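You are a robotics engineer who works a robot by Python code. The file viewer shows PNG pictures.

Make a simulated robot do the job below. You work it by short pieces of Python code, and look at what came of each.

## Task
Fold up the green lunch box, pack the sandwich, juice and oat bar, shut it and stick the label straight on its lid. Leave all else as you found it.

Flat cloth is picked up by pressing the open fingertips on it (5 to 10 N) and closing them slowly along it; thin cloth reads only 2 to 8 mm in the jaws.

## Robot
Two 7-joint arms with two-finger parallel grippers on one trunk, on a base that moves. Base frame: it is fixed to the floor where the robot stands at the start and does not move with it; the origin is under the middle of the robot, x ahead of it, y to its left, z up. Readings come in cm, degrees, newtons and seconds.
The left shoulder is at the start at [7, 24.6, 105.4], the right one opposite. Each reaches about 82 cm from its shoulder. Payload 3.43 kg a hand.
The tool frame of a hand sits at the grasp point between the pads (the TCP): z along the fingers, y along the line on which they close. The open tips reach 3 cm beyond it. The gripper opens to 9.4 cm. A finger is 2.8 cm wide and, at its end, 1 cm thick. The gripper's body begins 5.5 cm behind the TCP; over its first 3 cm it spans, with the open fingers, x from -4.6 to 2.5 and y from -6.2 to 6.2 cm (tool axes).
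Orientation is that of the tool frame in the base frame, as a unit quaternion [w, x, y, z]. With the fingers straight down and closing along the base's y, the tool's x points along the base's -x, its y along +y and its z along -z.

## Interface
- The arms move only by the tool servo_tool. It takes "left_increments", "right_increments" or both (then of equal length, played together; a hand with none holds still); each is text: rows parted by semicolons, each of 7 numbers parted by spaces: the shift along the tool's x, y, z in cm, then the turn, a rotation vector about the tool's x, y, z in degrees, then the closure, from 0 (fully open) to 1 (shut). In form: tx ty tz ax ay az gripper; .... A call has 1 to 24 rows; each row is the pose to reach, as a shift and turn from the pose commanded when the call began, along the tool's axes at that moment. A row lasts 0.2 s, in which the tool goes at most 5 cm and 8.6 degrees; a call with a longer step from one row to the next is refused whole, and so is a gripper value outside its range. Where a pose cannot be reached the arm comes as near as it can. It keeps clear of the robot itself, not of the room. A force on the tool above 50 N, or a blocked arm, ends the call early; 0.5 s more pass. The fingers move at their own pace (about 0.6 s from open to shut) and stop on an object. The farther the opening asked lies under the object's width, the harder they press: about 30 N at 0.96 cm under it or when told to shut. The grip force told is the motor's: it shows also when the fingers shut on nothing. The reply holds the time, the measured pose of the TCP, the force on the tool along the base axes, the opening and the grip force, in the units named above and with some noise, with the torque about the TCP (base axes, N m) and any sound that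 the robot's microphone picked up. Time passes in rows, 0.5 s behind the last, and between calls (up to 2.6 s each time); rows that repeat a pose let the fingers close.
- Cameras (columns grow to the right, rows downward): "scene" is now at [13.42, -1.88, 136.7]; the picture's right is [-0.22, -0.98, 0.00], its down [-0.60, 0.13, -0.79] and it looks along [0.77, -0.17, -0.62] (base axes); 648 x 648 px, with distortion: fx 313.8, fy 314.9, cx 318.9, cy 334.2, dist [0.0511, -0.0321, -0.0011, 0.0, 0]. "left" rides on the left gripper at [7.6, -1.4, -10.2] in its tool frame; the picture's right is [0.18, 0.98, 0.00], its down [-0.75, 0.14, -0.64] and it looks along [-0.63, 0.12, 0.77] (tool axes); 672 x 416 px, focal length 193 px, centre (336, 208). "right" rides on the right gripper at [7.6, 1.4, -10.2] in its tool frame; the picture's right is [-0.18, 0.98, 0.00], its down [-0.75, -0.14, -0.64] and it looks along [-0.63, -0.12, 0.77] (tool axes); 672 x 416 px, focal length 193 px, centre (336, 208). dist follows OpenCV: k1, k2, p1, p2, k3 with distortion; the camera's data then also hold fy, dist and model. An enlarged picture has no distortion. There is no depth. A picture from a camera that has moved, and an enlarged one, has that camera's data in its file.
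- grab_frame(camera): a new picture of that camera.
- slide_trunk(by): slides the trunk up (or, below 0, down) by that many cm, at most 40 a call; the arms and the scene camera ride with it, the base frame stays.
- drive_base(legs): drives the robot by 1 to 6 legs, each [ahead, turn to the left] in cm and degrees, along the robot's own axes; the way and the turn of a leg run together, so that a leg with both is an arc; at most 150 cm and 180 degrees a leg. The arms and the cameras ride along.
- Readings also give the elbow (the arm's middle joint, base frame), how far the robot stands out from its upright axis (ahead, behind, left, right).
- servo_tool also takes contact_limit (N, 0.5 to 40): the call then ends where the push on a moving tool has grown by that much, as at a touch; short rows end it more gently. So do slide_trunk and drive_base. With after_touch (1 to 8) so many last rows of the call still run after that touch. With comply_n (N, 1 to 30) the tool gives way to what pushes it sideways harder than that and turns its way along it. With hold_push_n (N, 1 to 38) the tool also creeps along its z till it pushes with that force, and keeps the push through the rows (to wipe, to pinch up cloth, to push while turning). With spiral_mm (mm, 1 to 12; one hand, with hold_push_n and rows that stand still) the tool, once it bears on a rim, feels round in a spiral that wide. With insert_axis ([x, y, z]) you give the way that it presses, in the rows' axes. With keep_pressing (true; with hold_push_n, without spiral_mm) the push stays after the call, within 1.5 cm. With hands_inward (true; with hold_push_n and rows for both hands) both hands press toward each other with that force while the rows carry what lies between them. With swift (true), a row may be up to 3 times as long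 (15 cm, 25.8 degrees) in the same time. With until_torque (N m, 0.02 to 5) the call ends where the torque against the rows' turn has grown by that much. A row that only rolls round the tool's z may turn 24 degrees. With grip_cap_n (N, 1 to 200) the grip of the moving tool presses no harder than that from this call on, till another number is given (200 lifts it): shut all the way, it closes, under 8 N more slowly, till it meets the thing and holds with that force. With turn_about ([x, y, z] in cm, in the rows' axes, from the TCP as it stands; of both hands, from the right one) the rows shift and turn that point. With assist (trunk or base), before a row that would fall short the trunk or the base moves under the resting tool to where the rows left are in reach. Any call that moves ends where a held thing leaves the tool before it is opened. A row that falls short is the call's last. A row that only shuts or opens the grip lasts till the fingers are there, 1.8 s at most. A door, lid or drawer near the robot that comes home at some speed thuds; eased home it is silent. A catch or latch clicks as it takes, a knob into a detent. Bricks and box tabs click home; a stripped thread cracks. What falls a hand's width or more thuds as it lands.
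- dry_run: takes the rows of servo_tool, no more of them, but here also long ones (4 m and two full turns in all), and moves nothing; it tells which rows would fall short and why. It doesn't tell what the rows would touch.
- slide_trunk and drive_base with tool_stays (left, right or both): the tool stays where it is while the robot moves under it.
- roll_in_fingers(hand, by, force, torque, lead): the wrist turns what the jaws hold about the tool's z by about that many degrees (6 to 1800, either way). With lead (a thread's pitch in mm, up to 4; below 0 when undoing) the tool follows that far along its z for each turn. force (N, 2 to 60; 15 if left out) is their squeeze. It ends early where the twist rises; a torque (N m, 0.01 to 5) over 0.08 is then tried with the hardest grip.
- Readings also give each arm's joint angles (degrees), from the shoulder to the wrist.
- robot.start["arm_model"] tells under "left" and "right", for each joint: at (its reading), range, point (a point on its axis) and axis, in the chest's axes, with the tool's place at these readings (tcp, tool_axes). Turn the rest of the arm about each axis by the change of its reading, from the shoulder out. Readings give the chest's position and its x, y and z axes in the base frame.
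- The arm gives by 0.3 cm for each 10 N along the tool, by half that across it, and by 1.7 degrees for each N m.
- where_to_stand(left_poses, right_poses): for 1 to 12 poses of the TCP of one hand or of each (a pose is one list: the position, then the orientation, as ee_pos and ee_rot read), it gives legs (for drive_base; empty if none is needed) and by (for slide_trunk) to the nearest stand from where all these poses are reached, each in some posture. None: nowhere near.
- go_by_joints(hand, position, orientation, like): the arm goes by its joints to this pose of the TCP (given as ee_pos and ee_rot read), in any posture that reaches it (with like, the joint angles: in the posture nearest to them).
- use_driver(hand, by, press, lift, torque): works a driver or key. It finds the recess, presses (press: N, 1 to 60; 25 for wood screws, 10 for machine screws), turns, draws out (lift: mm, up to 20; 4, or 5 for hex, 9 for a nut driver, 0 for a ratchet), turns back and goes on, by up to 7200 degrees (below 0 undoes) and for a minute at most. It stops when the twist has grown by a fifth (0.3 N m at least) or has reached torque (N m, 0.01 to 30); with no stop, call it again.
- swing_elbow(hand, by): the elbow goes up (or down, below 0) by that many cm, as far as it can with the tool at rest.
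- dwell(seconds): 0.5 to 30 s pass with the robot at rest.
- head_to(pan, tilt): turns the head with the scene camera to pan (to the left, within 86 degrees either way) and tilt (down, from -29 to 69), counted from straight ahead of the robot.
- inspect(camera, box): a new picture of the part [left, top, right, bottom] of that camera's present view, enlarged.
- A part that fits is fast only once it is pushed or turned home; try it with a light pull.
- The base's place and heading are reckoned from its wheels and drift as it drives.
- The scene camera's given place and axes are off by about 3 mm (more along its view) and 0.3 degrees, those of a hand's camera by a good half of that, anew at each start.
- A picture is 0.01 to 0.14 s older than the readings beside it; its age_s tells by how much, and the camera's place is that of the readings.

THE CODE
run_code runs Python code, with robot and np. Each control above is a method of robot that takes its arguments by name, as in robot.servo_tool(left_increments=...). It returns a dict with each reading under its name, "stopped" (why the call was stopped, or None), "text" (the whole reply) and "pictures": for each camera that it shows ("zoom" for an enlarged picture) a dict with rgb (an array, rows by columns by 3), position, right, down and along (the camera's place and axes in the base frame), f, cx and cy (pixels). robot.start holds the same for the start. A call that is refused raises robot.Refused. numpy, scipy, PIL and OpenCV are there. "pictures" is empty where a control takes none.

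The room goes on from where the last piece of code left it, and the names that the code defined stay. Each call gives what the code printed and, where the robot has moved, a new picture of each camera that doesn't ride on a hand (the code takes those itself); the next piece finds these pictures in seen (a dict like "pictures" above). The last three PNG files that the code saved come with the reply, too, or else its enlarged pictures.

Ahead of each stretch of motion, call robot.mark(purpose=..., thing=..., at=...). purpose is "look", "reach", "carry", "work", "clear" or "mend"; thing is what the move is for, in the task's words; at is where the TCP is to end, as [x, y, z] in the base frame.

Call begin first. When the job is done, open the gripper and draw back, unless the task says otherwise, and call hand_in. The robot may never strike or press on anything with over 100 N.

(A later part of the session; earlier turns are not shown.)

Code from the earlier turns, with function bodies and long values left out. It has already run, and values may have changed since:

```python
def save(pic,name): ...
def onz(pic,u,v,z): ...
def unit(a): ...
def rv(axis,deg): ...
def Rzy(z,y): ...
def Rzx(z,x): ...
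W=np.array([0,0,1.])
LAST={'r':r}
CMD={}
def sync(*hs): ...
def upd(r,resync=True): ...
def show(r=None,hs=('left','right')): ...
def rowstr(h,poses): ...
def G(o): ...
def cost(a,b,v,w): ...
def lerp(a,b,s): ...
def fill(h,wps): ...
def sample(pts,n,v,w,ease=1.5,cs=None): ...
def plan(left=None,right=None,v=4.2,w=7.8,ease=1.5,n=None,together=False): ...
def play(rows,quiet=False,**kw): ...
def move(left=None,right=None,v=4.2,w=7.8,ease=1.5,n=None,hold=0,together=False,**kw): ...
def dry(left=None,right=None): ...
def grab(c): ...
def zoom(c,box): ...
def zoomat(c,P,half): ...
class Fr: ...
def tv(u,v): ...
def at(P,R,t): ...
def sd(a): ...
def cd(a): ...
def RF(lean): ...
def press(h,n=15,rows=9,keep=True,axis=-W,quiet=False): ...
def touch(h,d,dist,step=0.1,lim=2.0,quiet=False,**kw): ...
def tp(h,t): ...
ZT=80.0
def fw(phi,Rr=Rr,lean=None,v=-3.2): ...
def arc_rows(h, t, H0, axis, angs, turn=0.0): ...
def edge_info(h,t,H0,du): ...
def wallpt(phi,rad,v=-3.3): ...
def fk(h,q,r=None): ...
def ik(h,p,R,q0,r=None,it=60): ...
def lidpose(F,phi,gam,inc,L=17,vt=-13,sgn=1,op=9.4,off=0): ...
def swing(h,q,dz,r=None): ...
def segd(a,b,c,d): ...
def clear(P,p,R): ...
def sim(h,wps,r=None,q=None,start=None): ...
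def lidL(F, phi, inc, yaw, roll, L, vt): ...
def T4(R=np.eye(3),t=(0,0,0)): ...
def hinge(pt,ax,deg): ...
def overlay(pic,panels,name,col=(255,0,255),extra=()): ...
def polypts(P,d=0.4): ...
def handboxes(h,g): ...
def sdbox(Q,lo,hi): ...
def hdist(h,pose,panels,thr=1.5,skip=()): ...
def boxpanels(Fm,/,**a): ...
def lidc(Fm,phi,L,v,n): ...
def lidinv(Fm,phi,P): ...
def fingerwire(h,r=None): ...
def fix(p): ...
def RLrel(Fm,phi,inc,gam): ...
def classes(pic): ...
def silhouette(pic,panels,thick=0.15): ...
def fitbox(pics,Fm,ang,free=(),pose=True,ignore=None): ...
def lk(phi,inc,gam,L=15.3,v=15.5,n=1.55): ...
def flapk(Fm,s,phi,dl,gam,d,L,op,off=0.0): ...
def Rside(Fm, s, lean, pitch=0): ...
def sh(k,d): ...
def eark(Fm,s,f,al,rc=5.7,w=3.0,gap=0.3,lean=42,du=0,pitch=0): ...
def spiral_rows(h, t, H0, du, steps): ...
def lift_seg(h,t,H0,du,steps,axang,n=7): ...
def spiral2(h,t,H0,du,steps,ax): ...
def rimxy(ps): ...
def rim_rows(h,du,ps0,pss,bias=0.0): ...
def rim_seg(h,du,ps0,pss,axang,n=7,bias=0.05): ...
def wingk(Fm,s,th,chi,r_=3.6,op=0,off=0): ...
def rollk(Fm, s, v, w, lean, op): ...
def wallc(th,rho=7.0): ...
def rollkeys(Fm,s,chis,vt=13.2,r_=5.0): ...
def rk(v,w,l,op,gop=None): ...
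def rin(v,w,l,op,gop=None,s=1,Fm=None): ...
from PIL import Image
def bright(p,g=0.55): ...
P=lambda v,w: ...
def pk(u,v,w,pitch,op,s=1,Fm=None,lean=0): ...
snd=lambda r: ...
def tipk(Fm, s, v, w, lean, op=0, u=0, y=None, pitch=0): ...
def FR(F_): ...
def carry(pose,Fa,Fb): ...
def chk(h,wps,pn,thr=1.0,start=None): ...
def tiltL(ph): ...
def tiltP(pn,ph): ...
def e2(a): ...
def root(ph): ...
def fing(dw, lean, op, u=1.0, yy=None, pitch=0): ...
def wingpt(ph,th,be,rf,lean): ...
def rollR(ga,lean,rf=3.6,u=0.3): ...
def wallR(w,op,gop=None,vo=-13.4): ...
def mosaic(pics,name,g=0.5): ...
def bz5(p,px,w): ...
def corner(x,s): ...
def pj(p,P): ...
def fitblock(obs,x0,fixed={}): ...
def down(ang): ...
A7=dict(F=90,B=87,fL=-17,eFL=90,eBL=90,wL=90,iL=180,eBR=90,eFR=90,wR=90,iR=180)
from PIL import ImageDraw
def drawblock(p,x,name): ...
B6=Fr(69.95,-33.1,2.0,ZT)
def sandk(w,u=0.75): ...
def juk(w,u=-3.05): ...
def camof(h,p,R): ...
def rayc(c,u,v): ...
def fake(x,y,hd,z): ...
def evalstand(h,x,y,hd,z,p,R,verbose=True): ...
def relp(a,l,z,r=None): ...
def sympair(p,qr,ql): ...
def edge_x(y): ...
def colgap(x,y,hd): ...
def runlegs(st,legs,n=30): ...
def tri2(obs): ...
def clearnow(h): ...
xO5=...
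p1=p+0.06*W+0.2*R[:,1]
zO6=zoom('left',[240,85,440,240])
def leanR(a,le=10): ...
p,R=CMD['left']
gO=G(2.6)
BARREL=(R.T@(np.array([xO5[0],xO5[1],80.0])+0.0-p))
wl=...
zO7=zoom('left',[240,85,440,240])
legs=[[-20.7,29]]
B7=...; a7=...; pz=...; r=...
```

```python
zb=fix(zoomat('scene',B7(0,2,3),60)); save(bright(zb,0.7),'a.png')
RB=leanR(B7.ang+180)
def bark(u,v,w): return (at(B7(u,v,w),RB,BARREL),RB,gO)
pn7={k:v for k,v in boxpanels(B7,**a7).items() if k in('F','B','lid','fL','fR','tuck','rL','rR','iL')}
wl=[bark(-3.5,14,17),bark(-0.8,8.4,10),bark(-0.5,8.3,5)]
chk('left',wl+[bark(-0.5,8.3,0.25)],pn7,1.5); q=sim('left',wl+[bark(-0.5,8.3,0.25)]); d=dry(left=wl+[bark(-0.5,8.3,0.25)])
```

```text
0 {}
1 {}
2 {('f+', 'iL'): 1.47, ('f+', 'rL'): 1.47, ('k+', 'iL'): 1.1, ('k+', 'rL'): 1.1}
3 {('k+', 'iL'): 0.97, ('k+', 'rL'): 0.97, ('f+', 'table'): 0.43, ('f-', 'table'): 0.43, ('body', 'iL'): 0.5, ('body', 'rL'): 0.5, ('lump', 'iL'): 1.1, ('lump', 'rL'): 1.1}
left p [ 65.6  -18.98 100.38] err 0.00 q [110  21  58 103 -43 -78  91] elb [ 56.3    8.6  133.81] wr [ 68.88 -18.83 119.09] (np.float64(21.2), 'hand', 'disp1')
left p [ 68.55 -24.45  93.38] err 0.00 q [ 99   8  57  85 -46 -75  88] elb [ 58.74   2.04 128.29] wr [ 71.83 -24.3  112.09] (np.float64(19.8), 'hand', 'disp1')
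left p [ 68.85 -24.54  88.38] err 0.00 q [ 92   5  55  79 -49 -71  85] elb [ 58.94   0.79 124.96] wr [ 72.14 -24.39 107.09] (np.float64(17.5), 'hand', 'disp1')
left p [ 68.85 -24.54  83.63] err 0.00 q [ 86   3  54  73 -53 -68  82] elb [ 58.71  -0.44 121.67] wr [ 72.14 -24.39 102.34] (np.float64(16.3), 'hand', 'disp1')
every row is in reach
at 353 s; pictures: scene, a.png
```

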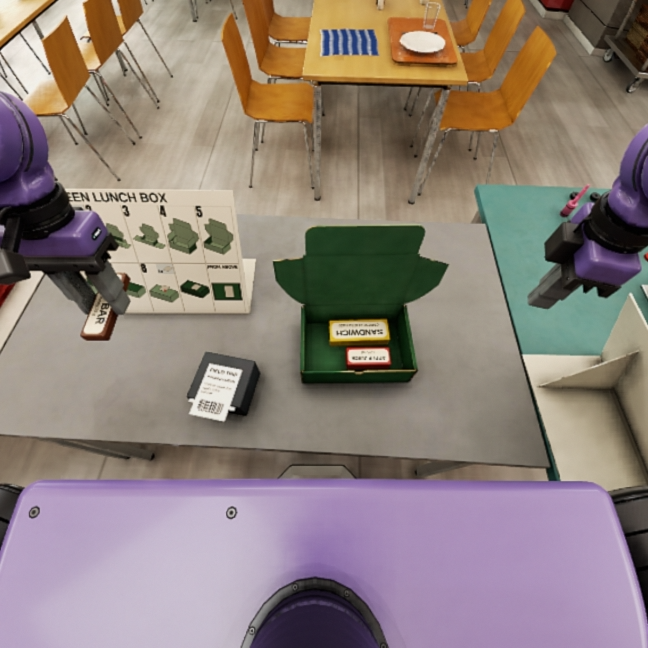

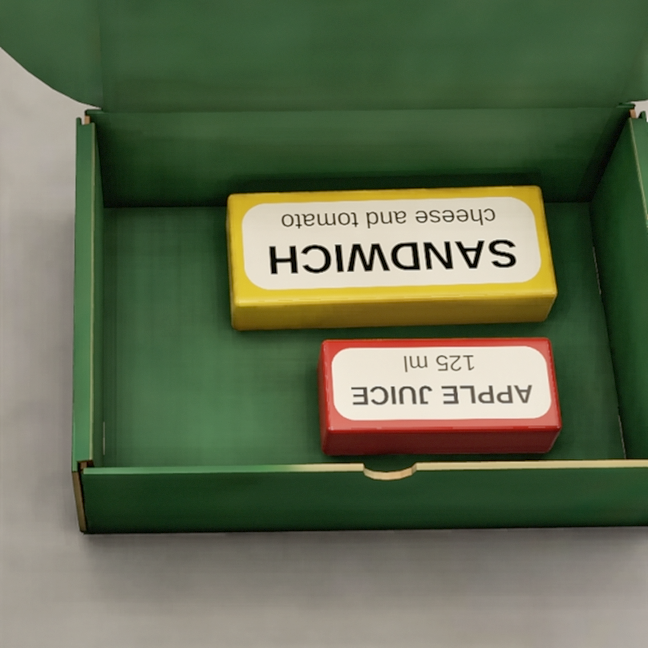

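```python
f=lambda q,w:np.round(B7.inv(onz(zb,q[0],q[1],ZT+w)),2)
print('sandwich',f((233,331),0.25),f((547,321),0.25),'juice',f((323,456),0.25),f((549,453),0.25),'floor corners',f((104,208),0.25),f((592,202),0.25))
wl=[bark(-3.5,14,17),bark(-0.8,8.4,10),bark(-0.5,8.3,3.6)]
r=move(left=wl); print(snd(r))
pl=grab('left'); overlay(bright(pl,0.7),boxpanels(B7,**a7),'a.png')
```

```text
sandwich [1.27 5.84 0.25] [ 1.62 -9.28  0.25] juice [-5.18  1.87  0.25] [-5.17 -8.58  0.25] floor corners [ 8.15 12.07  0.25] [  8.19 -12.29   0.25]
t 356.4 stopped: None ["left joints allow a turn about the tool's z of: [270.0, -120.0]"]
  left p [ 68.88 -24.27  86.99] F [-0.2 -0.4  0.2] M [-0.03 -0.01 -0.04] open 3.15 gf 7.7 elb [ 58.75   0.79 123.98] q [ 92   5  54  78 -49 -70  84]
[]
at 356 s; pictures: scene, a.png
```

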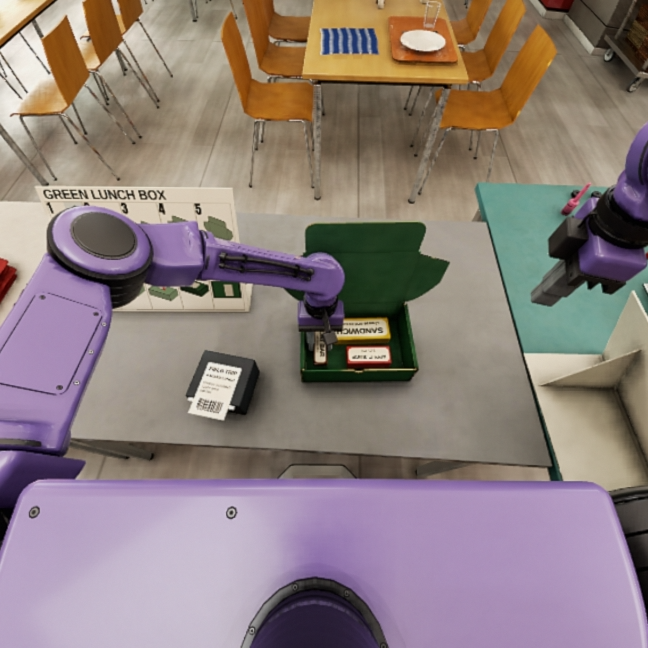

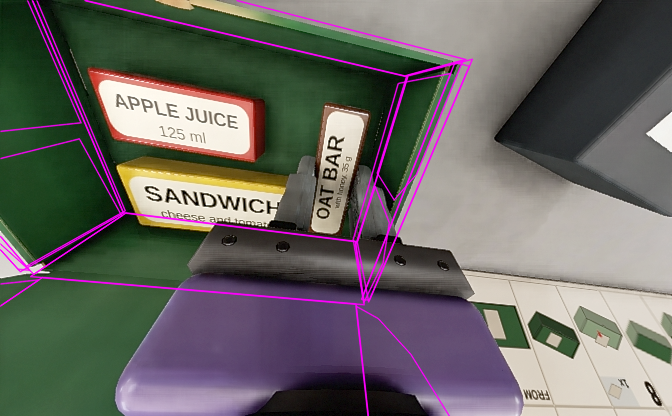

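```python
r=move(left=[bark(-0.3,7.85,2.6),bark(-0.3,7.85,0.9)],v=1.6,contact_limit=4,quiet=True); print(r['stopped'])
if not r['stopped']:
    r=play({'left':[bark(-0.3,7.85,0.9-0.2*(i+1)) for i in range(5)]},contact_limit=2.5); print(snd(r), B7.inv(tp('left',BARREL)))
    p,R=CMD['left']
    robot.mark(purpose='clear',thing='oat bar',at=[float(x) for x in p+5*W])
    r=play({'left':[(p+0.05*W,R,G(3.6)),(p+0.1*W,R,G(4.1)),(p+0.5*W,R,G(4.1)),(p+2*W,R,G(4.1)),(p+4.5*W,R,G(4.1))]}); print(snd(r))
    pl=grab('left'); save(bright(pl,0.7),'a.png')
```

```text
None
t 359.9 stopped: stopped in row 5 (left hand): the force on the tool changed by as much as was asked; the commanded pose now lies on the row's line, as far along as the tool got ["left joints allow a turn about the tool's z of: [260.0, -120.0]", "stopped in row 5 (left hand): the force on the tool changed by as much as was asked; the commanded pose now lies on the row's line, as far along as the tool got"]
  left p [ 69.19 -25.08  83.64] F [-0.1  0.2  0.5] M [-0.01  0.    0.02] open 3.15 gf 8.2 elb [ 58.85  -0.93 121.99] q [ 87   2  53  72 -50 -68  81]
["stopped in row 5 (left hand): the force on the tool changed by as much as was asked; the commanded pose now lies on the row's line, as far along as the tool got"] [-0.17  7.75  0.26]
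t 362.3 stopped: None ["left joints allow a turn about the tool's z of: [270.0, -120.0]"]
  left p [ 69.23 -24.97  88.14] F [ 1.1 -0.3 -0.2] M [ 0.03 -0.01  0.02] open 4.13 gf 0.1 elb [ 58.9   -0.36 125.1 ] q [ 94   3  53  78 -46 -70  83]
[]
at 362 s; pictures: scene, a.png
```

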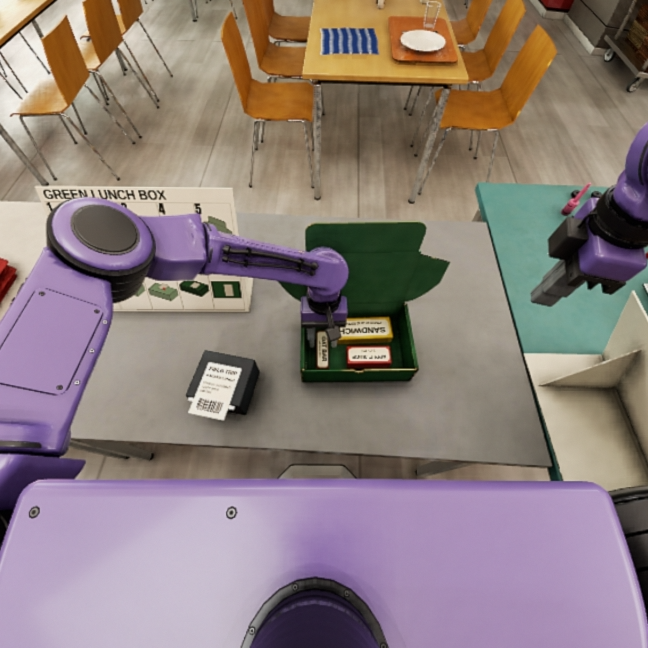

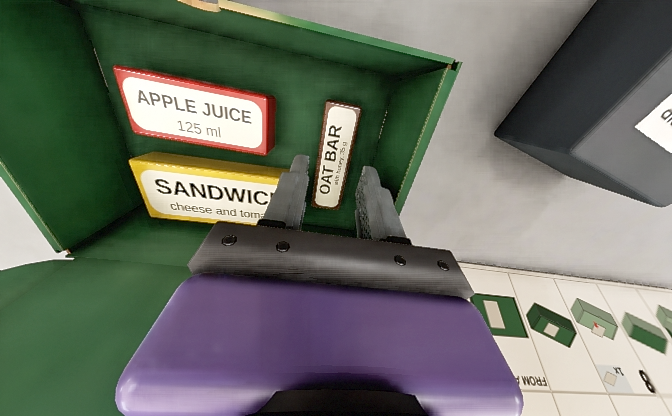

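```python
def lidfr(Fm,lam,uh=9.05,wh=8.03):
    return Fm(uh,0,wh),Fm.d(-sd(lam),0,cd(lam)),Fm.d(-cd(lam),0,-sd(lam))
def flapfr(Fm,lam,s,ph,uh=9.05):
    H,ea,en=lidfr(Fm,lam,uh); return H+s*11.85*Fm.v,ea,s*Fm.v*cd(ph)+en*sd(ph)
def rayp(p,q): return np.array(p['position']),unit(np.array(p['along'])+np.array(p['right'])*(q[0]-p['cx'])/p['f']+np.array(p['down'])*(q[1]-p['cy'])/p['f'])
def onfl(p,q,O,e1,e2_):
    c,d=rayp(p,q); x=np.linalg.solve(np.stack([e1,e2_,-d],1),c-O); return np.round(x[:2],2)
O,ea,eb=flapfr(B7,-3.3,1,-15.8,9.1); print('L',[onfl(pz,q,O,ea,eb) for q in [(141,194),(175,190),(205,187),(148,238),(175,268)]])
O,ea,eb=flapfr(B7,-3.3,-1,-1.5,9.1); print('R',[onfl(pz,q,O,ea,eb) for q in [(522,204),(490,193),(461,185),(500,247),(465,274)]])
H,ea,en=lidfr(B7,-3.3,9.1); print('tuck',[onfl(pz,q,H,ea,B7.v) for q in [(340,119),(211,140),(470,133),(340,184)]])
def pinchk(Fm,s,lam,ph,op,a=12.6,b=4.3,uh=9.05,tilt=0):
    O,ea,eb=flapfr(Fm,lam,s,ph,uh); z=-(ea*cd(tilt)+eb*sd(tilt)); R_=Rzx(z,eb*cd(tilt)-ea*sd(tilt))
    return (at(O+a*ea+b*eb,R_,[0,0,3]),R_,G(op))
sync('left','right'); p,R=CMD['left']
wl=[(p+7*W,R,G(4.1)),(B7(2.5,17.5,27),down(135),G(4.2)),pinchk(B7,1,-3.3,-15.8,4.2,a=18.5,uh=9.1)]
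wr=[(B7(5,-20,32),down(266),G(3)),pinchk(B7,-1,-3.3,-1.5,4.2,a=18.5,uh=9.1)]
pnA={k:v for k,v in boxpanels(B7,**a7).items() if k in('F','B','lid','fL','fR','tuck','rL','rR')}
chk('left',wl,pnA,1.5); chk('right',wr,pnA,1.5)
restL=[pinchk(B7,1,-3.3,-15.8,0,uh=9.1),pinchk(B7,1,-3.3,40,0),pinchk(B7,1,-3.3,96,0),pinchk(B7,1,27,96,0),pinchk(B7,1,55,96,0)]
restR=[pinchk(B7,-1,-3.3,-1.5,0,uh=9.1),pinchk(B7,-1,-3.3,45,0),pinchk(B7,-1,-3.3,96,0),pinchk(B7,-1,27,96,0),pinchk(B7,-1,55,96,0)]
sim('left',wl+restL); sim('right',wr+restR)
d=dry(left=wl+restL,right=wr[:1]+wr+restR)
for lam,ph in ((-3.3,-10),(-3.3,40),(-3.3,96),(27,96),(55,96)):
    pn=boxpanels(B7,**dict(a7,B=86,lid=lam+4,fL=ph,fR=ph)); pn={k:v for k,v in pn.items() if k in('F','B','lid','tuck','rL','rR')}
    print(lam,ph,hdist('left',pinchk(B7,1,lam,ph,0.7),pn,1.5))
```

```text
L [array([13.28,  6.88]), array([14.79,  3.21]), array([15.99,  0.14]), array([6.68, 6.96]), array([2.42, 4.29])]
R [array([13.12,  7.14]), array([14.77,  3.46]), array([15.95,  0.33]), array([6.64, 7.07]), array([2.12, 4.59])]
tuck [array([23.79,  0.22]), array([21.66, 11.21]), array([ 22.16, -11.26]), array([16.24, -0.71])]
0 {('f+', 'rL'): 1.22, ('k+', 'rL'): 1.45}
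1 {}
2 {}
0 {}
1 {}
left p [ 69.23 -24.97  95.14] err 0.00 q [103   6  56  84 -40 -76  86] elb [ 58.43   1.28 129.57] wr [ 72.47 -24.86 113.86] (np.float64(18.9), 'hand', 'disp1')
left p [ 71.32 -15.19 107.  ] err 0.00 q [113  30  66 102 -47 -89  44] elb [ 54.18  12.56 133.97] wr [ 71.31 -15.19 126.  ] (np.float64(21.7), 'hand', 'disp1')
left p [ 80.38 -16.3  109.43] err 0.00 q [ 101   19   80   71  -41 -108  -19] elb [ 57.46   7.19 129.56] wr [ 81.48 -16.25 128.4 ] (np.float64(17.7), 'cam', 'cardside')
left p [ 80.04 -16.31 103.54] err 0.00 q [  95   19   79   73  -49 -101  -22] elb [ 57.73   7.43 126.71] wr [ 81.14 -16.27 122.5 ] (np.float64(14.6), 'cam', 'cardside')
left p [ 76.11 -17.34 103.76] err 0.02 q [104  21  68  84 -44 -91  35] elb [ 56.92   8.26 130.73] wr [ 77.21 -17.27 122.72] (np.float64(15.5), 'cam', 'cardside')
left p [ 74.77 -21.14 103.85] err 0.01 q [113  12  58  84 -36 -82  89] elb [ 56.88   4.06 134.44] wr [ 75.86 -21.09 122.82] (np.float64(21.7), 'hand', 'cardside')
left p [ 67.26 -21.48  99.99] err 0.01 q [128   5  45 119 -88 -54 136] elb [ 53.77   0.74 141.26] wr [ 58.63 -21.87 116.92] (np.float64(21.5), 'hand', 'disp1')
left p [ 62.92 -21.68  93.47] err 0.03 q [  81   16   57  124 -126 -119  171] elb [ 57.5    6.12 118.94] wr [ 47.36 -22.38 104.36] (np.float64(16.1), 'hand', 'disp1')
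right p [ 75.51 -52.54 112.  ] err 0.01 q [133  52  45 100 -38 -93 -21] elb [ 47.75 -70.5  136.81] wr [ 75.51 -52.53 131.  ] (np.float64(27.1), 'cam', 'nbend')
right p [ 80.78 -48.45 109.49] err 0.00 q [121  38  50  83 -33 -93 -32] elb [ 53.59 -64.96 135.73] wr [ 81.87 -48.39 128.46] (np.float64(28.9), 'cam', 'nbend')
right p [ 80.44 -48.46 103.6 ] err 0.00 q [115  38  49  85 -40 -85 -33] elb [ 54.49 -65.08 133.44] wr [ 81.53 -48.4  122.57] (np.float64(29.8), 'cam', 'nbend')
right p [ 77.19 -47.35 103.78] err 0.02 q [125  36  38  94 -37 -77  12] elb [ 53.23 -64.5  137.02] wr [ 78.28 -47.3  122.75] (np.float64(29.1), 'cam', 'nbend')
right p [ 75.8  -43.92 103.85] err 0.02 q [132  25  29  97 -28 -67  59] elb [ 53.47 -59.79 140.85] wr [ 76.89 -43.87 122.82] (np.float64(31.1), 'cam', 'nbend')
right p [ 68.29 -44.26  99.99] err 0.01 q [ 146   18   13  135 -118  -29  131] elb [ 49.48 -57.33 146.3 ] wr [ 59.66 -44.66 116.92] (np.float64(35.3), 'upper', 'nbtop')
right p [ 63.95 -44.46  93.47] err 0.02 q [ 109   39   20  140 -157  -93  171] elb [ 54.69 -66.38 129.63] wr [ 48.4  -45.17 104.37] (np.float64(26.1), 'fore', 'nbtop')
every row is in reach
-3.3 -10 [(0.25, 'lump', 'tuck')]
-3.3 40 [(0.18, 'lump', 'tuck')]
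-3.3 96 [(-0.74, 'lump', 'tuck'), (1.11, 'body', 'tuck')]
27 96 [(-0.74, 'lump', 'tuck'), (1.11, 'body', 'tuck')]
55 96 [(-0.74, 'lump', 'tuck'), (1.11, 'body', 'tuck')]
at 362 s; pictures: scene
```

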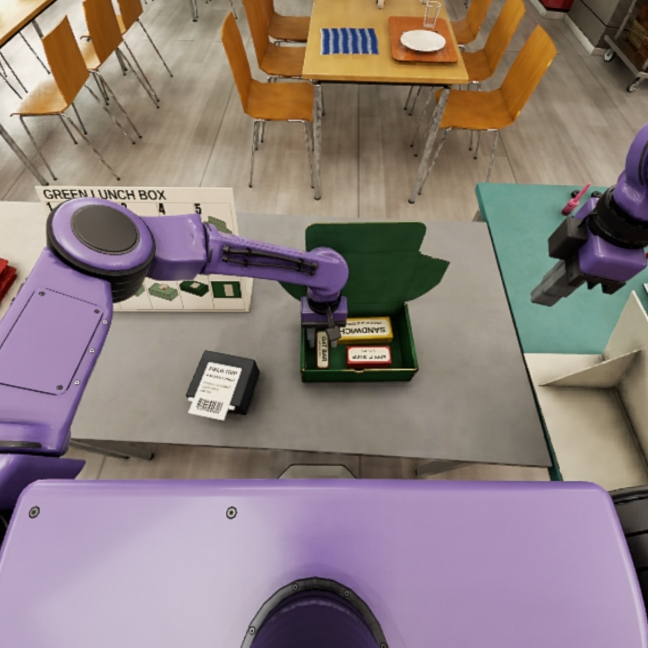

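```python
def pk2(Fm,s,lam,ph,op,up=0,uh=9.05,a=12.1,b=4.0,tilt=11):
    p,R_,g=pinchk(Fm,s,lam,ph,op,a,b,uh,tilt); return (p-up*R_[:,2],R_,g)
for lam,ph in ((-3.3,-15),(-3.3,40),(-3.3,96),(27,96),(55,96)):
    pn=boxpanels(B7,**dict(a7,B=86,lid=lam+4,fL=ph,fR=ph)); pn={k:v for k,v in pn.items() if k in('F','B','lid','tuck','rL','rR')}
    print(lam,ph,hdist('left',pk2(B7,1,lam,ph,0.7),pn,1.5),hdist('left',pk2(B7,1,lam,ph,2.6,up=4),pn,1.5))
wl=[(p+7*W,R,G(4.1)),(B7(2.5,18.5,27),down(135),G(4.2)),pk2(B7,1,-3.3,-15.8,4.2,up=5.5,uh=9.1)]
wr=[(B7(5,-21,32),down(266),G(3)),pk2(B7,-1,-3.3,-1.5,4.2,up=5.5,uh=9.1)]
seq=[(-3.3,20),(-3.3,45),(-3.3,70),(-3.3,96),(8,96),(20,96),(32,96),(44,96),(55,96)]
restL=[pk2(B7,1,-3.3,-15.8,0,uh=9.1)]+[pk2(B7,1,l,f,0) for l,f in seq]+[pk2(B7,1,55,96,2.6,up=4.5)]
restR=[pk2(B7,-1,-3.3,-1.5,0,uh=9.1)]+[pk2(B7,-1,l,f,0) for l,f in seq]+[pk2(B7,-1,55,96,2.6,up=4.5)]
d=dry(left=wl+restL,right=wr[:1]+wr+restR)
sim('left',wl+restL[::2]+restL[-2:]); sim('right',wr+restR[::2]+restR[-2:])
```

```text
-3.3 -15 [] []
-3.3 40 [] []
-3.3 96 [(0.78, 'lump', 'tuck')] []
27 96 [(0.78, 'lump', 'tuck')] []
55 96 [(0.78, 'lump', 'tuck')] []
right hand would fall short: row 14 (row 14: joint 4, 5, 7 at its end (1 is at the shoulder); short by 1.2 cm and 1.0 degrees; another posture of the arm reaches the last pose; with assist the robot looks for a place from which the rows are in reach)
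left p [ 69.23 -24.97  95.14] err 0.00 q [103   6  56  84 -40 -76  86] elb [ 58.43   1.28 129.57] wr [ 72.47 -24.86 113.86] (np.float64(18.9), 'hand', 'disp1')
left p [ 71.27 -14.19 107.  ] err 0.00 q [113  32  65 103 -47 -89  44] elb [ 53.76  13.34 133.95] wr [ 71.27 -14.19 126.  ] (np.float64(21.7), 'hand', 'disp1')
left p [ 80.63 -15.01 108.35] err 0.00 q [  97   25   83   72  -39 -102  -27] elb [ 56.76  10.08 127.73] wr [ 82.53 -11.44 126.91] (np.float64(15.0), 'cam', 'cardside')
left p [ 80.08 -16.05 102.98] err 0.00 q [ 92  24  82  73 -46 -95 -29] elb [ 57.05   9.71 125.24] wr [ 81.98 -12.47 121.54] (np.float64(12.8), 'cam', 'cardside')
left p [ 75.61 -17.42 103.24] err 0.00 q [104  28  68  95 -57 -77  40] elb [ 55.57  11.86 130.39] wr [ 74.01 -14.92 122.  ] (np.float64(13.9), 'cam', 'cardside')
left p [ 74.47 -21.19 103.31] err 0.00 q [114  14  58  93 -53 -75  98] elb [ 56.45   5.15 135.06] wr [ 71.95 -21.68 122.14] (np.float64(22.1), 'hand', 'cardside')
left p [ 68.73 -21.45 100.61] err 0.02 q [124   8  48 118 -91 -63 139] elb [ 54.81   2.29 139.44] wr [ 58.98 -22.25 116.91] (np.float64(22.1), 'hand', 'disp1')
left p [ 64.43 -21.64  95.69] err 0.04 q [  88   15   57  124 -120 -117  171] elb [ 58.16   5.45 122.36] wr [ 48.9  -22.72 106.59] (np.float64(17.3), 'hand', 'disp1')
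left p [ 59.12 -21.97  94.77] err 0.02 q [  58   20   66  125 -139 -144  171] elb [ 52.7    7.95 109.02] wr [ 41.8  -23.13 102.5 ] (np.float64(17.2), 'hand', 'disp1')
left p [ 63.22 -21.69  92.93] err 0.00 q [  66   19   62  119 -141 -131  169] elb [ 54.65   7.51 112.02] wr [ 45.9  -22.85 100.66] (np.float64(15.4), 'hand', 'disp1')
left p [ 59.12 -21.97  94.77] err 0.02 q [  58   20   66  125 -139 -144  171] elb [ 52.7    7.95 109.02] wr [ 41.8  -23.13 102.5 ] (np.float64(16.3), 'hand', 'disp1')
right p [ 75.55 -53.54 112.  ] err 0.01 q [134  53  44 100 -39 -94 -22] elb [ 47.38 -70.92 136.57] wr [ 75.55 -53.53 131.  ] (np.float64(26.6), 'cam', 'nbend')
right p [ 80.81 -49.77 108.43] err 0.00 q [118  45  52  82 -30 -89 -40] elb [ 52.49 -67.59 133.72] wr [ 82.14 -53.33 127.05] (np.float64(27.0), 'cam', 'nbend')
right p [ 80.43 -48.74 103.04] err 0.00 q [113  44  52  84 -35 -81 -42] elb [ 53.46 -67.25 131.81] wr [ 81.76 -52.29 121.66] (np.float64(27.6), 'cam', 'nbend')
right p [ 76.97 -47.55 103.24] err 0.00 q [127  45  38 101 -46 -64   9] elb [ 50.91 -68.07 136.04] wr [ 75.61 -50.18 122.  ] (np.float64(26.5), 'cam', 'nbend')
right p [ 75.5  -43.91 103.31] err 0.00 q [136  26  26 107 -45 -53  67] elb [ 52.02 -60.51 142.25] wr [ 72.95 -43.64 122.14] (np.float64(29.1), 'cam', 'nbend')
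right p [ 69.76 -44.17 100.61] err 0.01 q [ 145   20   15  134 -120  -35  134] elb [ 49.81 -58.4  145.6 ] wr [ 59.98 -44.23 116.91] (np.float64(35.3), 'upper', 'nbtop')
right p [ 65.46 -44.36  95.69] err 0.02 q [ 116   36   19  142 -152  -89  171] elb [ 54.69 -65.11 132.82] wr [ 49.9  -44.69 106.6 ] (np.float64(28.8), 'fore', 'nbtop')
right p [ 60.14 -44.51  94.77] err 1.83 q [  92   49   25  143 -163 -115  171] elb [ 52.2  -69.87 122.96] wr [ 43.02 -45.02 102.32] (np.float64(19.8), 'fore', 'nbtop')
right p [ 64.25 -44.41  92.93] err 1.45 q [  94   45   27  136 -163 -107  171] elb [ 53.61 -68.36 123.68] wr [ 46.89 -44.83 100.69] (np.float64(20.5), 'fore', 'nbtop')
right p [ 60.14 -44.51  94.77] err 1.83 q [  92   49   25  143 -163 -115  171] elb [ 52.2  -69.87 122.96] wr [ 43.02 -45.02 102.32] (np.float64(19.8), 'fore', 'nbtop')
at 362 s; pictures: scene
```

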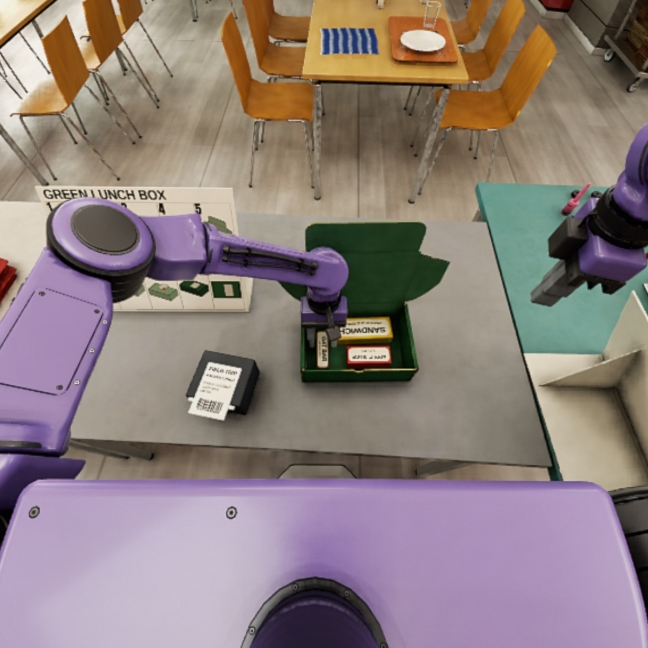

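```python
def shf(Fm,du,dv=0): o=Fm(du,dv,0); return Fr(o[0],o[1],Fm.ang,ZT)
def lower(s,DU,Fm=None,lam1=55):
    Fm=Fm or B7
    return [pk2(shf(Fm,DU*t),s,-3.3+(lam1+3.3)*t,96,0,uh=9.05-0.3*t) for t in (0.2,0.4,0.6,0.8,1.0)]
for DU in (6,9):
    Bq=shf(B7,DU)
    rl_=[pk2(B7,1,-3.3,-15.8,0,uh=9.1)]+[pk2(B7,1,-3.3,f,0) for f in (20,45,70,96)]+lower(1,DU)+[pk2(Bq,1,55,96,2.6,up=4.5,uh=8.75)]
    rr2=[pk2(B7,-1,-3.3,-1.5,0,uh=9.1)]+[pk2(B7,-1,-3.3,f,0) for f in (20,45,70,96)]+lower(-1,DU)+[pk2(Bq,-1,55,96,2.6,up=4.5,uh=8.75)]
    d=dry(left=wl+rl_,right=wr[:1]+wr+rr2)
    import io,contextlib
    for h,w_ in (('left',wl+rl_),('right',wr+rr2)):
        f_=io.StringIO()
        with contextlib.redirect_stdout(f_): sim(h,w_)
        print('\n'.join(f_.getvalue().split('\n')[-5:-1]))
```

```text
every row is in reach
left p [ 69.8  -21.4   98.44] err 0.02 q [ 121    2   44  119 -107  -70  158] elb [ 55.77  -0.52 137.91] wr [ 56.95 -22.35 112.42] (np.float64(19.7), 'cam', 'disp1')
left p [ 69.07 -21.43  95.85] err 0.02 q [ 105    5   46  119 -118  -95  171] elb [ 58.28   0.99 130.47] wr [ 53.67 -22.5  106.93] (np.float64(16.7), 'cam', 'disp1')
left p [ 68.92 -21.44  92.93] err 0.02 q [  81   13   53  113 -135 -116  171] elb [ 57.73   4.95 118.86] wr [ 51.6  -22.59 100.66] (np.float64(14.6), 'cam', 'disp1')
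left p [ 64.82 -21.71  94.77] err 0.02 q [  74   18   60  120 -135 -129  171] elb [ 56.36   6.8  115.49] wr [ 47.5  -22.87 102.5 ] (np.float64(15.3), 'cam', 'disp1')
right p [ 70.82 -44.12  98.44] err 0.01 q [ 133   29   19  135 -138  -56  152] elb [ 52.56 -62.26 140.3 ] wr [ 57.95 -44.33 112.43] (np.float64(34.2), 'fore', 'nbtop')
right p [ 70.1  -44.15  95.85] err 0.01 q [ 119   32   20  135 -151  -78  168] elb [ 55.03 -63.51 134.6 ] wr [ 54.67 -44.48 106.94] (np.float64(30.5), 'fore', 'nbtop')
right p [ 69.94 -44.16  92.93] err 0.13 q [ 100   40   28  129 -163  -96  171] elb [ 55.15 -66.37 126.09] wr [ 52.6  -44.57 100.68] (np.float64(24.0), 'fore', 'nbtop')
right p [ 65.83 -44.25  94.77] err 0.05 q [ 100   44   26  137 -163 -104  171] elb [ 53.74 -68.22 125.86] wr [ 48.49 -44.67 102.51] (np.float64(22.8), 'fore', 'nbtop')
every row is in reach
left p [ 71.59 -21.32  98.44] err 0.01 q [ 120    3   44  116 -107  -68  154] elb [ 56.01  -0.01 137.41] wr [ 58.75 -22.27 112.42] (np.float64(19.4), 'cam', 'disp1')
left p [ 71.47 -21.32  95.85] err 0.02 q [ 111    0   41  115 -118  -85  171] elb [ 57.61  -1.56 133.21] wr [ 56.07 -22.39 106.93] (np.float64(16.3), 'cam', 'disp1')
left p [ 71.91 -21.3   92.93] err 0.02 q [  88   10   49  109 -134 -108  171] elb [ 58.44   3.39 121.74] wr [ 54.59 -22.46 100.66] (np.float64(14.0), 'cam', 'disp1')
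left p [ 67.81 -21.58  94.77] err 0.02 q [  81   15   56  117 -133 -121  171] elb [ 57.61   5.65 118.96] wr [ 50.49 -22.73 102.5 ] (np.float64(14.7), 'cam', 'disp1')
right p [ 72.62 -44.04  98.44] err 0.01 q [ 132   29   19  131 -138  -53  150] elb [ 52.88 -61.87 140.17] wr [ 59.75 -44.25 112.43] (np.float64(34.4), 'fore', 'nbtop')
right p [ 72.5  -44.04  95.85] err 0.00 q [ 119   32   21  131 -151  -74  165] elb [ 55.16 -63.24 134.65] wr [ 57.07 -44.37 106.94] (np.float64(30.7), 'fore', 'nbtop')
right p [ 72.94 -44.02  92.93] err 0.02 q [ 102   37   27  124 -162  -91  171] elb [ 55.98 -64.99 127.22] wr [ 55.59 -44.43 100.68] (np.float64(25.5), 'fore', 'nbtop')
right p [ 68.83 -44.12  94.77] err 0.02 q [ 103   41   26  133 -162  -98  171] elb [ 54.68 -66.87 127.37] wr [ 51.48 -44.53 102.51] (np.float64(24.6), 'fore', 'nbtop')
at 362 s; pictures: scene
```

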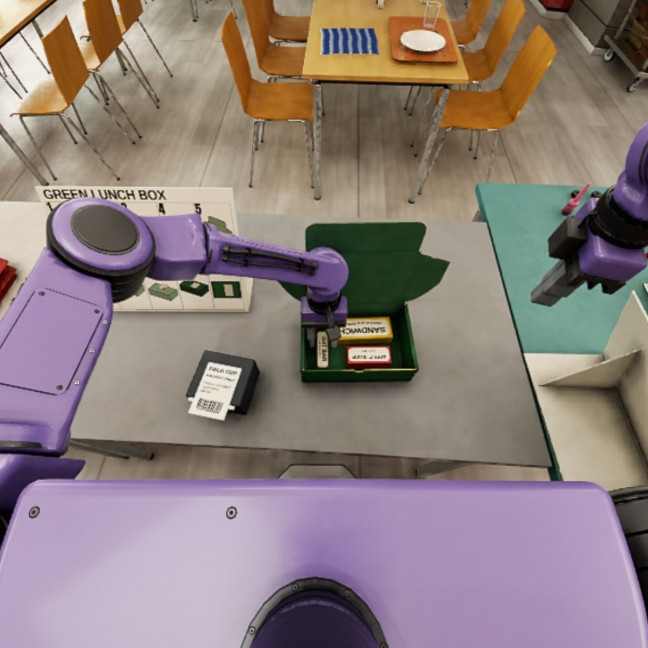

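```python
chk('left',wl,pnA,1.2); chk('right',wr,pnA,1.2)
robot.mark(purpose='reach',thing='side flaps of the lunch box lid',at=[float(x) for x in pk2(B7,1,-3.3,-15.8,0,uh=9.1)[0]])
r=move(left=wl,right=wr); print(snd(r))
pnF=boxpanels(B7,**a7)
pl=grab('left'); overlay(pl,pnF,'a.png'); pr=grab('right'); overlay(pr,pnF,'b.png')
pz2=fix(zoomat('scene',B7(3,0,12),150)); overlay(pz2,pnF,'c.png')
```

```text
0 {}
1 {}
2 {}
0 {}
1 {}
t 366.5 stopped: None ["left joints allow a turn about the tool's z of: [180.0, -250.0]", "right joints allow a turn about the tool's z of: [260.0, -150.0]"]
  left p [ 80.62 -14.71 108.28] F [-0.5  0.   1.2] M [ 0.   -0.01 -0.02] open 4.13 gf 0.1 elb [ 56.69  10.08 127.53] q [  97   25   82   72  -39 -102  -27]
  right p [ 80.62 -49.69 108.47] F [-0.4  0.8 -0.3] M [-0.03 -0.03  0.02] open 4.15 gf 0.1 elb [ 52.63 -68.05 132.68] q [117  46  55  83 -31 -91 -38]
[]
at 366 s; pictures: scene, a.png, b.png, c.png
```

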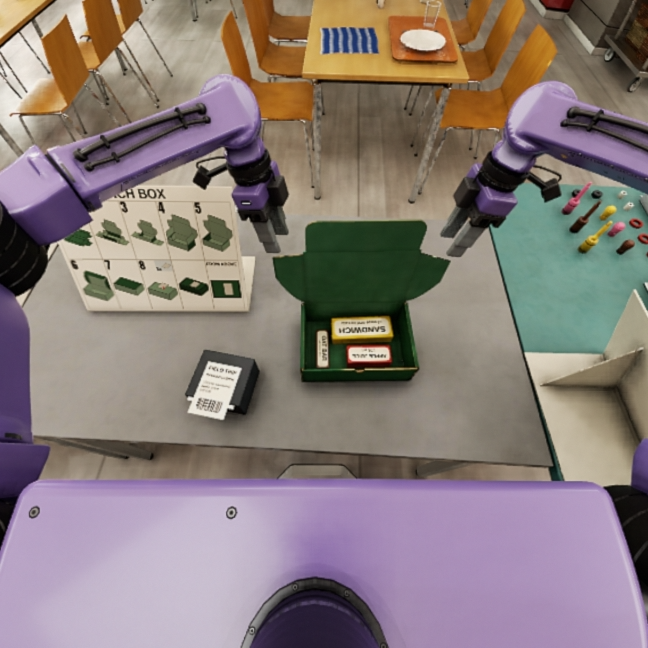

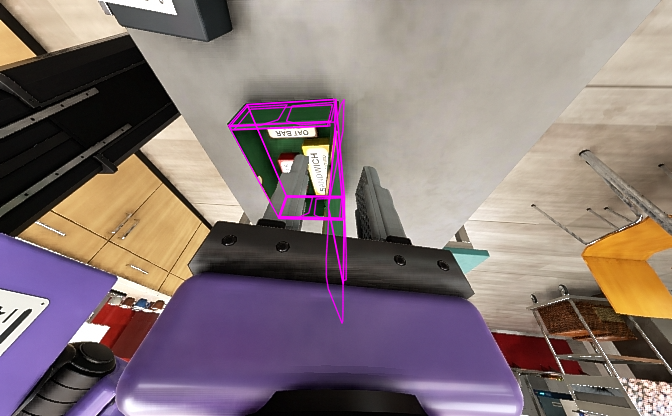

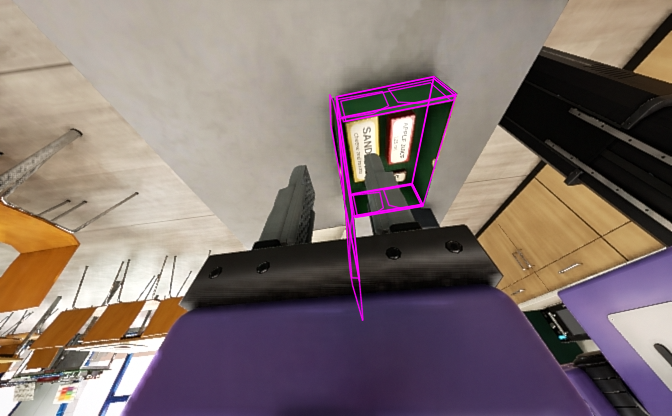

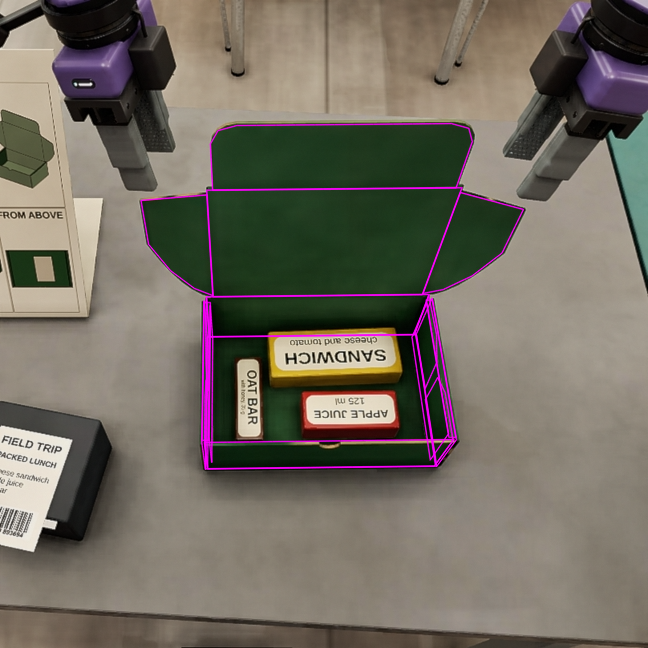

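```python
zl=zoom('left',[210,85,450,245]); zr=zoom('right',[240,70,480,240])
def dots(p,pts,name):
    im=Image.fromarray(bright(p,0.6)['rgb']); d=ImageDraw.Draw(im)
    for P in pts:
        x,y=pj(p,P); d.ellipse([x-2.5,y-2.5,x+2.5,y+2.5],outline=(255,0,255))
    im.save(name)
for z_,s,ph,nm in ((zl,1,-15.8,'a.png'),(zr,-1,-1.5,'b.png')):
    O,ea,eb=flapfr(B7,-3.3,s,ph,9.1)
    pts=[O+13.2*ea+7*eb,O+16*ea,O+6.7*ea+7*eb,B7(-8.55,s*13,8.1),B7(8.55,s*13,8.1),B7(-8.55,s*13,0),B7(-8.55,-s*13,8.1)]
    dots(z_,pts,nm); print([np.round(pj(z_,P)) for P in pts])
```

```text
[array([369., 114.]), array([331., 312.]), array([372.,  32.]), array([ 69., 103.]), array([337.,  91.]), array([118.,  47.]), array([202., 346.])]
[array([262., 129.]), array([297., 321.]), array([260.,  55.]), array([573.,  56.]), array([288., 113.]), array([516.,  12.]), array([489., 333.])]
at 366 s; pictures: a.png, b.png
```

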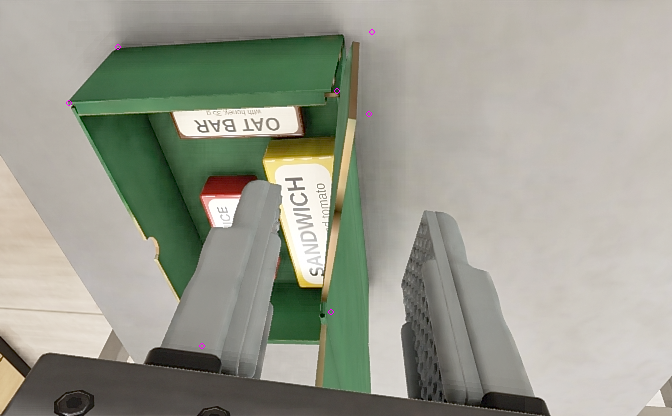

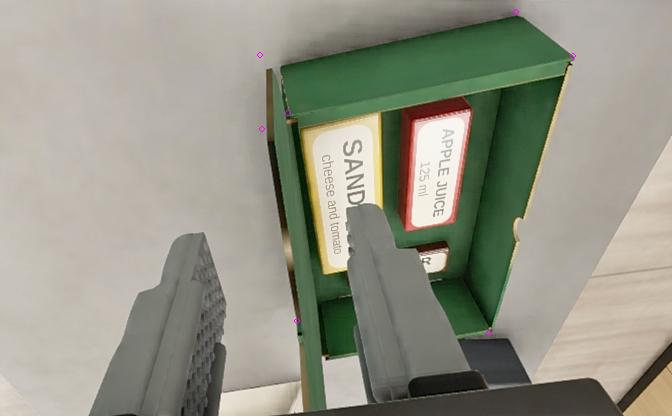

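```python
LA0=-2.3
kl=[pk2(B7,1,LA0,-14.5,3.4,up=2.5),pk2(B7,1,LA0,-14.5,2.4)]; kr=[pk2(B7,-1,LA0,-1,3.4,up=2.5),pk2(B7,-1,LA0,-1,2.4)]
r=move(left=kl,right=kr,v=2.2,quiet=True); print(r['stopped'])
r=play({'left':[pk2(B7,1,LA0,-14.5,o) for o in (1.6,0.9,0,0)],'right':[pk2(B7,-1,LA0,-1,o) for o in (1.6,0.9,0,0)]},grip_cap_n=14); print(snd(r))
zl=zoom('left',[210,85,450,245]); zr=zoom('right',[240,70,480,240]); mosaic([zl,zr],'a.png',0.6)
pz2=fix(zoomat('scene',B7(3,0,12),150)); overlay(pz2,pnF,'c.png')
```

```text
None
t 370.2 stopped: None ["left joints allow a turn about the tool's z of: [160.0, -250.0]", "right joints allow a turn about the tool's z of: [270.0, -140.0]"]
  left p [ 79.7  -15.92 102.88] F [-1.4  1.5  0.4] M [ 0.01  0.11 -0.05] open 0.21 gf 15.8 elb [ 56.92  10.48 124.87] q [ 91  26  83  76 -48 -94 -27]
  right p [ 79.91 -48.81 103.11] F [-0.3 -2.8  0.3] M [-0.03  0.16  0.02] open 0.22 gf 15.1 elb [ 52.79 -67.81 131.43] q [112  46  54  86 -38 -81 -39]
[]
at 370 s; pictures: scene, a.png, c.png
```

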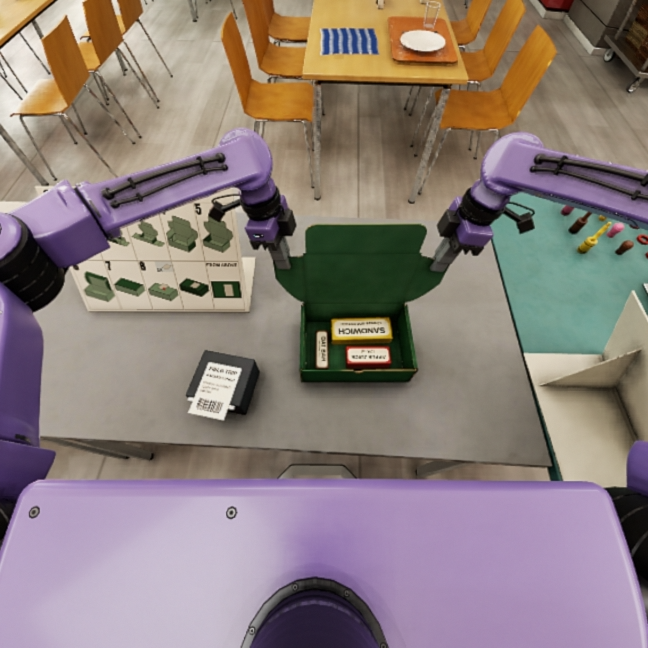

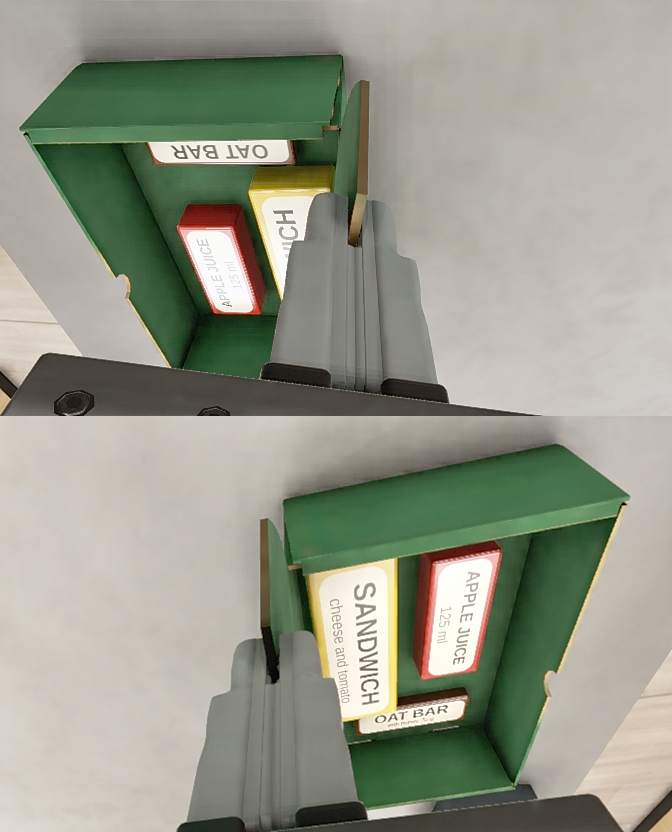

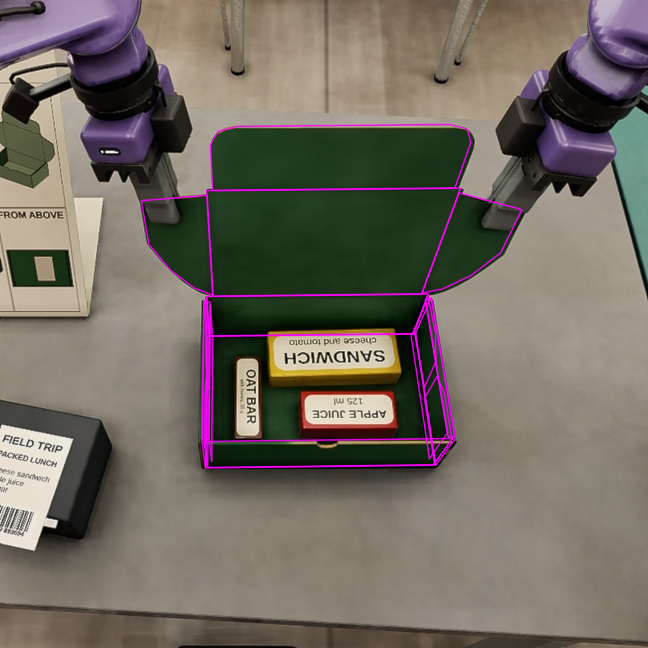

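```python
def ease(n): 
    t=np.linspace(0,1,n+1)[1:]; return np.clip(np.where(t<0.12,t*t/(2*0.12*0.88),np.where(t>0.88,1-(1-t)**2/(2*0.12*0.88),(t-0.06)/0.88)),0,1)
ts=ease(17)
rowsL=[pk2(B7,1,LA0,-14.5+110.5*t,0) for t in ts]; rowsR=[pk2(B7,-1,LA0,-1+97*t,0) for t in ts]
robot.mark(purpose='work',thing='side flaps of the lunch box lid',at=[float(x) for x in rowsL[-1][0]])
r=play({'left':rowsL,'right':rowsR}); print(snd(r))
pnG=boxpanels(B7,**dict(a7,B=86,lid=1.7,fL=96,fR=96))
pz2=fix(zoomat('scene',B7(3,0,12),150)); overlay(pz2,pnG,'c.png')
pl=grab('left'); overlay(bright(pl,0.6),pnG,'a.png'); pr=grab('right'); overlay(bright(pr,0.6),pnG,'b.png')
DU=8
def lowk(s,t,op=0,up=0): return pk2(shf(B7,DU*t),s,LA0+(55-LA0)*t,96,op,up=up,uh=9.05-0.3*t)
d=dry(left=[lowk(1,t) for t in np.linspace(0.1,1,10)]+[lowk(1,1,2.6,4.5)],right=[lowk(-1,t) for t in np.linspace(0.1,1,10)]+[lowk(-1,1,2.6,4.5)])
```

```text
t 374.1 stopped: None ["left joints allow a turn about the tool's z of: [290.0, -110.0]", "right joints allow a turn about the tool's z of: [170.0, -260.0]"]
  left p [ 74.25 -21.22 103.07] F [ 0.4 -5.3  0.3] M [-0.02 -0.04 -0.31] open 0.22 gf 16.2 elb [ 56.67   5.79 134.44] q [113  16  60  95 -56 -76 100]
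  right p [ 75.23 -43.74 103.28] F [ 0.2  6.4 -0.2] M [ 0.02 -0.03  0.38] open 0.23 gf 16.3 elb [ 52.03 -62.72 140.37] q [134  32  32 108 -53 -57  72]
[]
every row is in reach
at 374 s; pictures: scene, c.png, a.png, b.png
```

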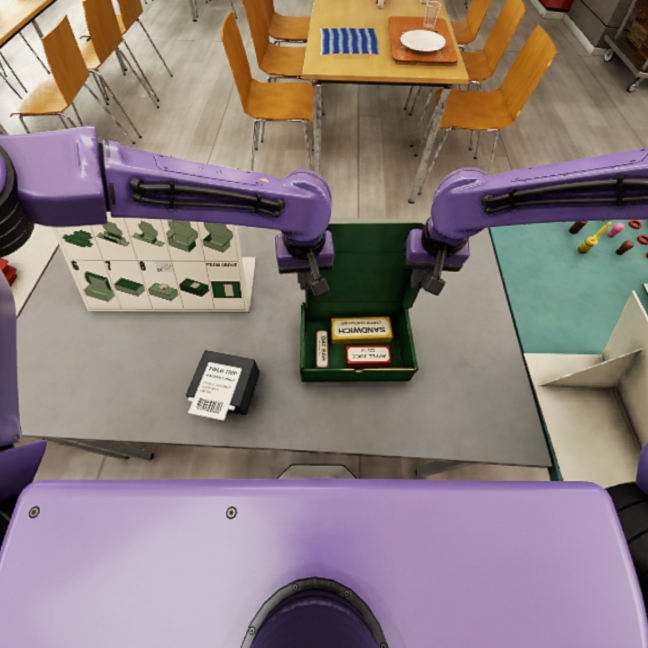

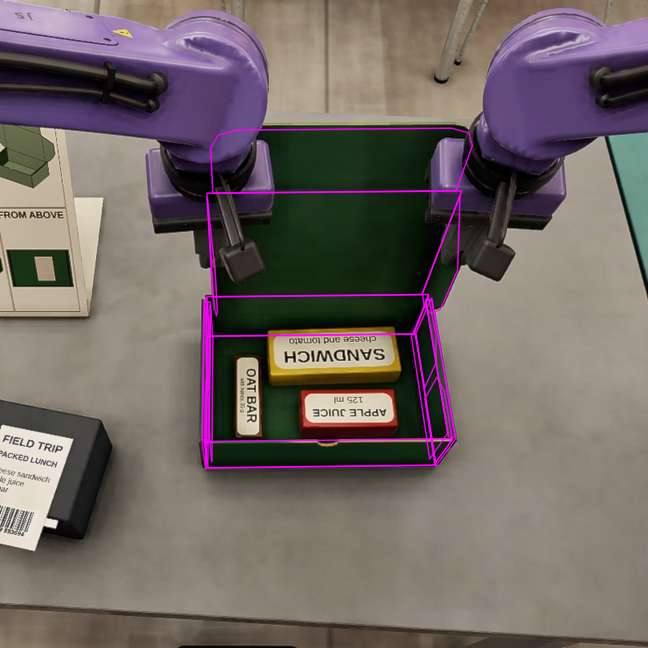

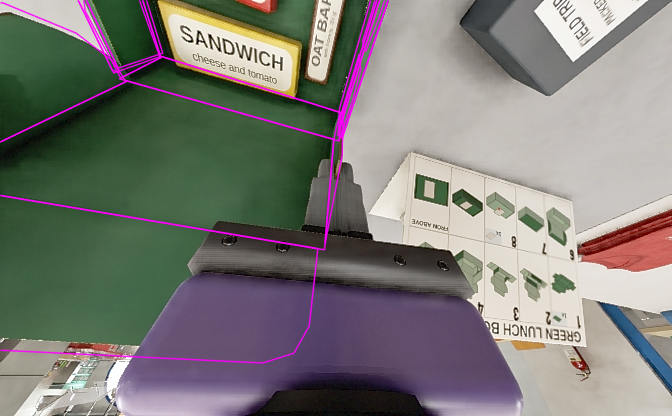

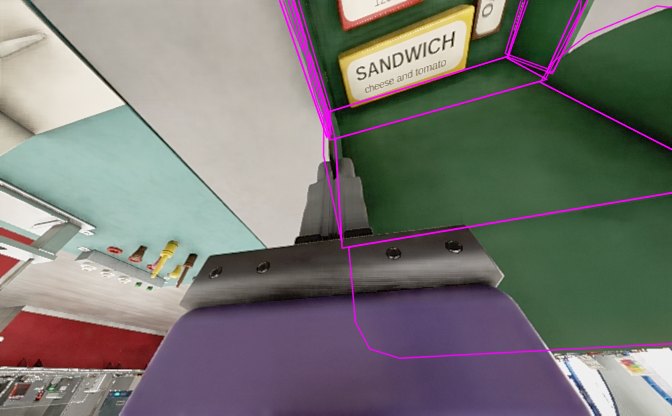

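```python
zl=zoom('left',[280,50,410,190]); zr=zoom('right',[270,50,400,190]); 
for z_,s,nm in ((zl,1,'a.png'),(zr,-1,'b.png')):
    O,ea,eb=flapfr(B7,LA0,s,96)
    pts=[O+13.2*ea+6.85*eb,O+6.7*ea+6.85*eb,B7(4,s*12.15,8.2),B7(0,s*12.15,8.2),B7(4,s*13,8.2)]
    dots(z_,pts,nm); print([np.round(pj(z_,P)) for P in pts], B7.inv(z_['position']))
zs=fix(zoomat('scene',B7(6,0,12),75)); save(bright(zs,0.5),'c.png')
```

```text
[array([326., 313.]), array([330., 177.]), array([344., 152.]), array([382.,  29.]), array([365., 159.])] [-3.8   9.14 32.1 ]
[array([301., 312.]), array([301., 176.]), array([292., 150.]), array([252.,  28.]), array([271., 157.])] [-3.84 -8.7  32.24]
at 374 s; pictures: a.png, b.png, c.png
```

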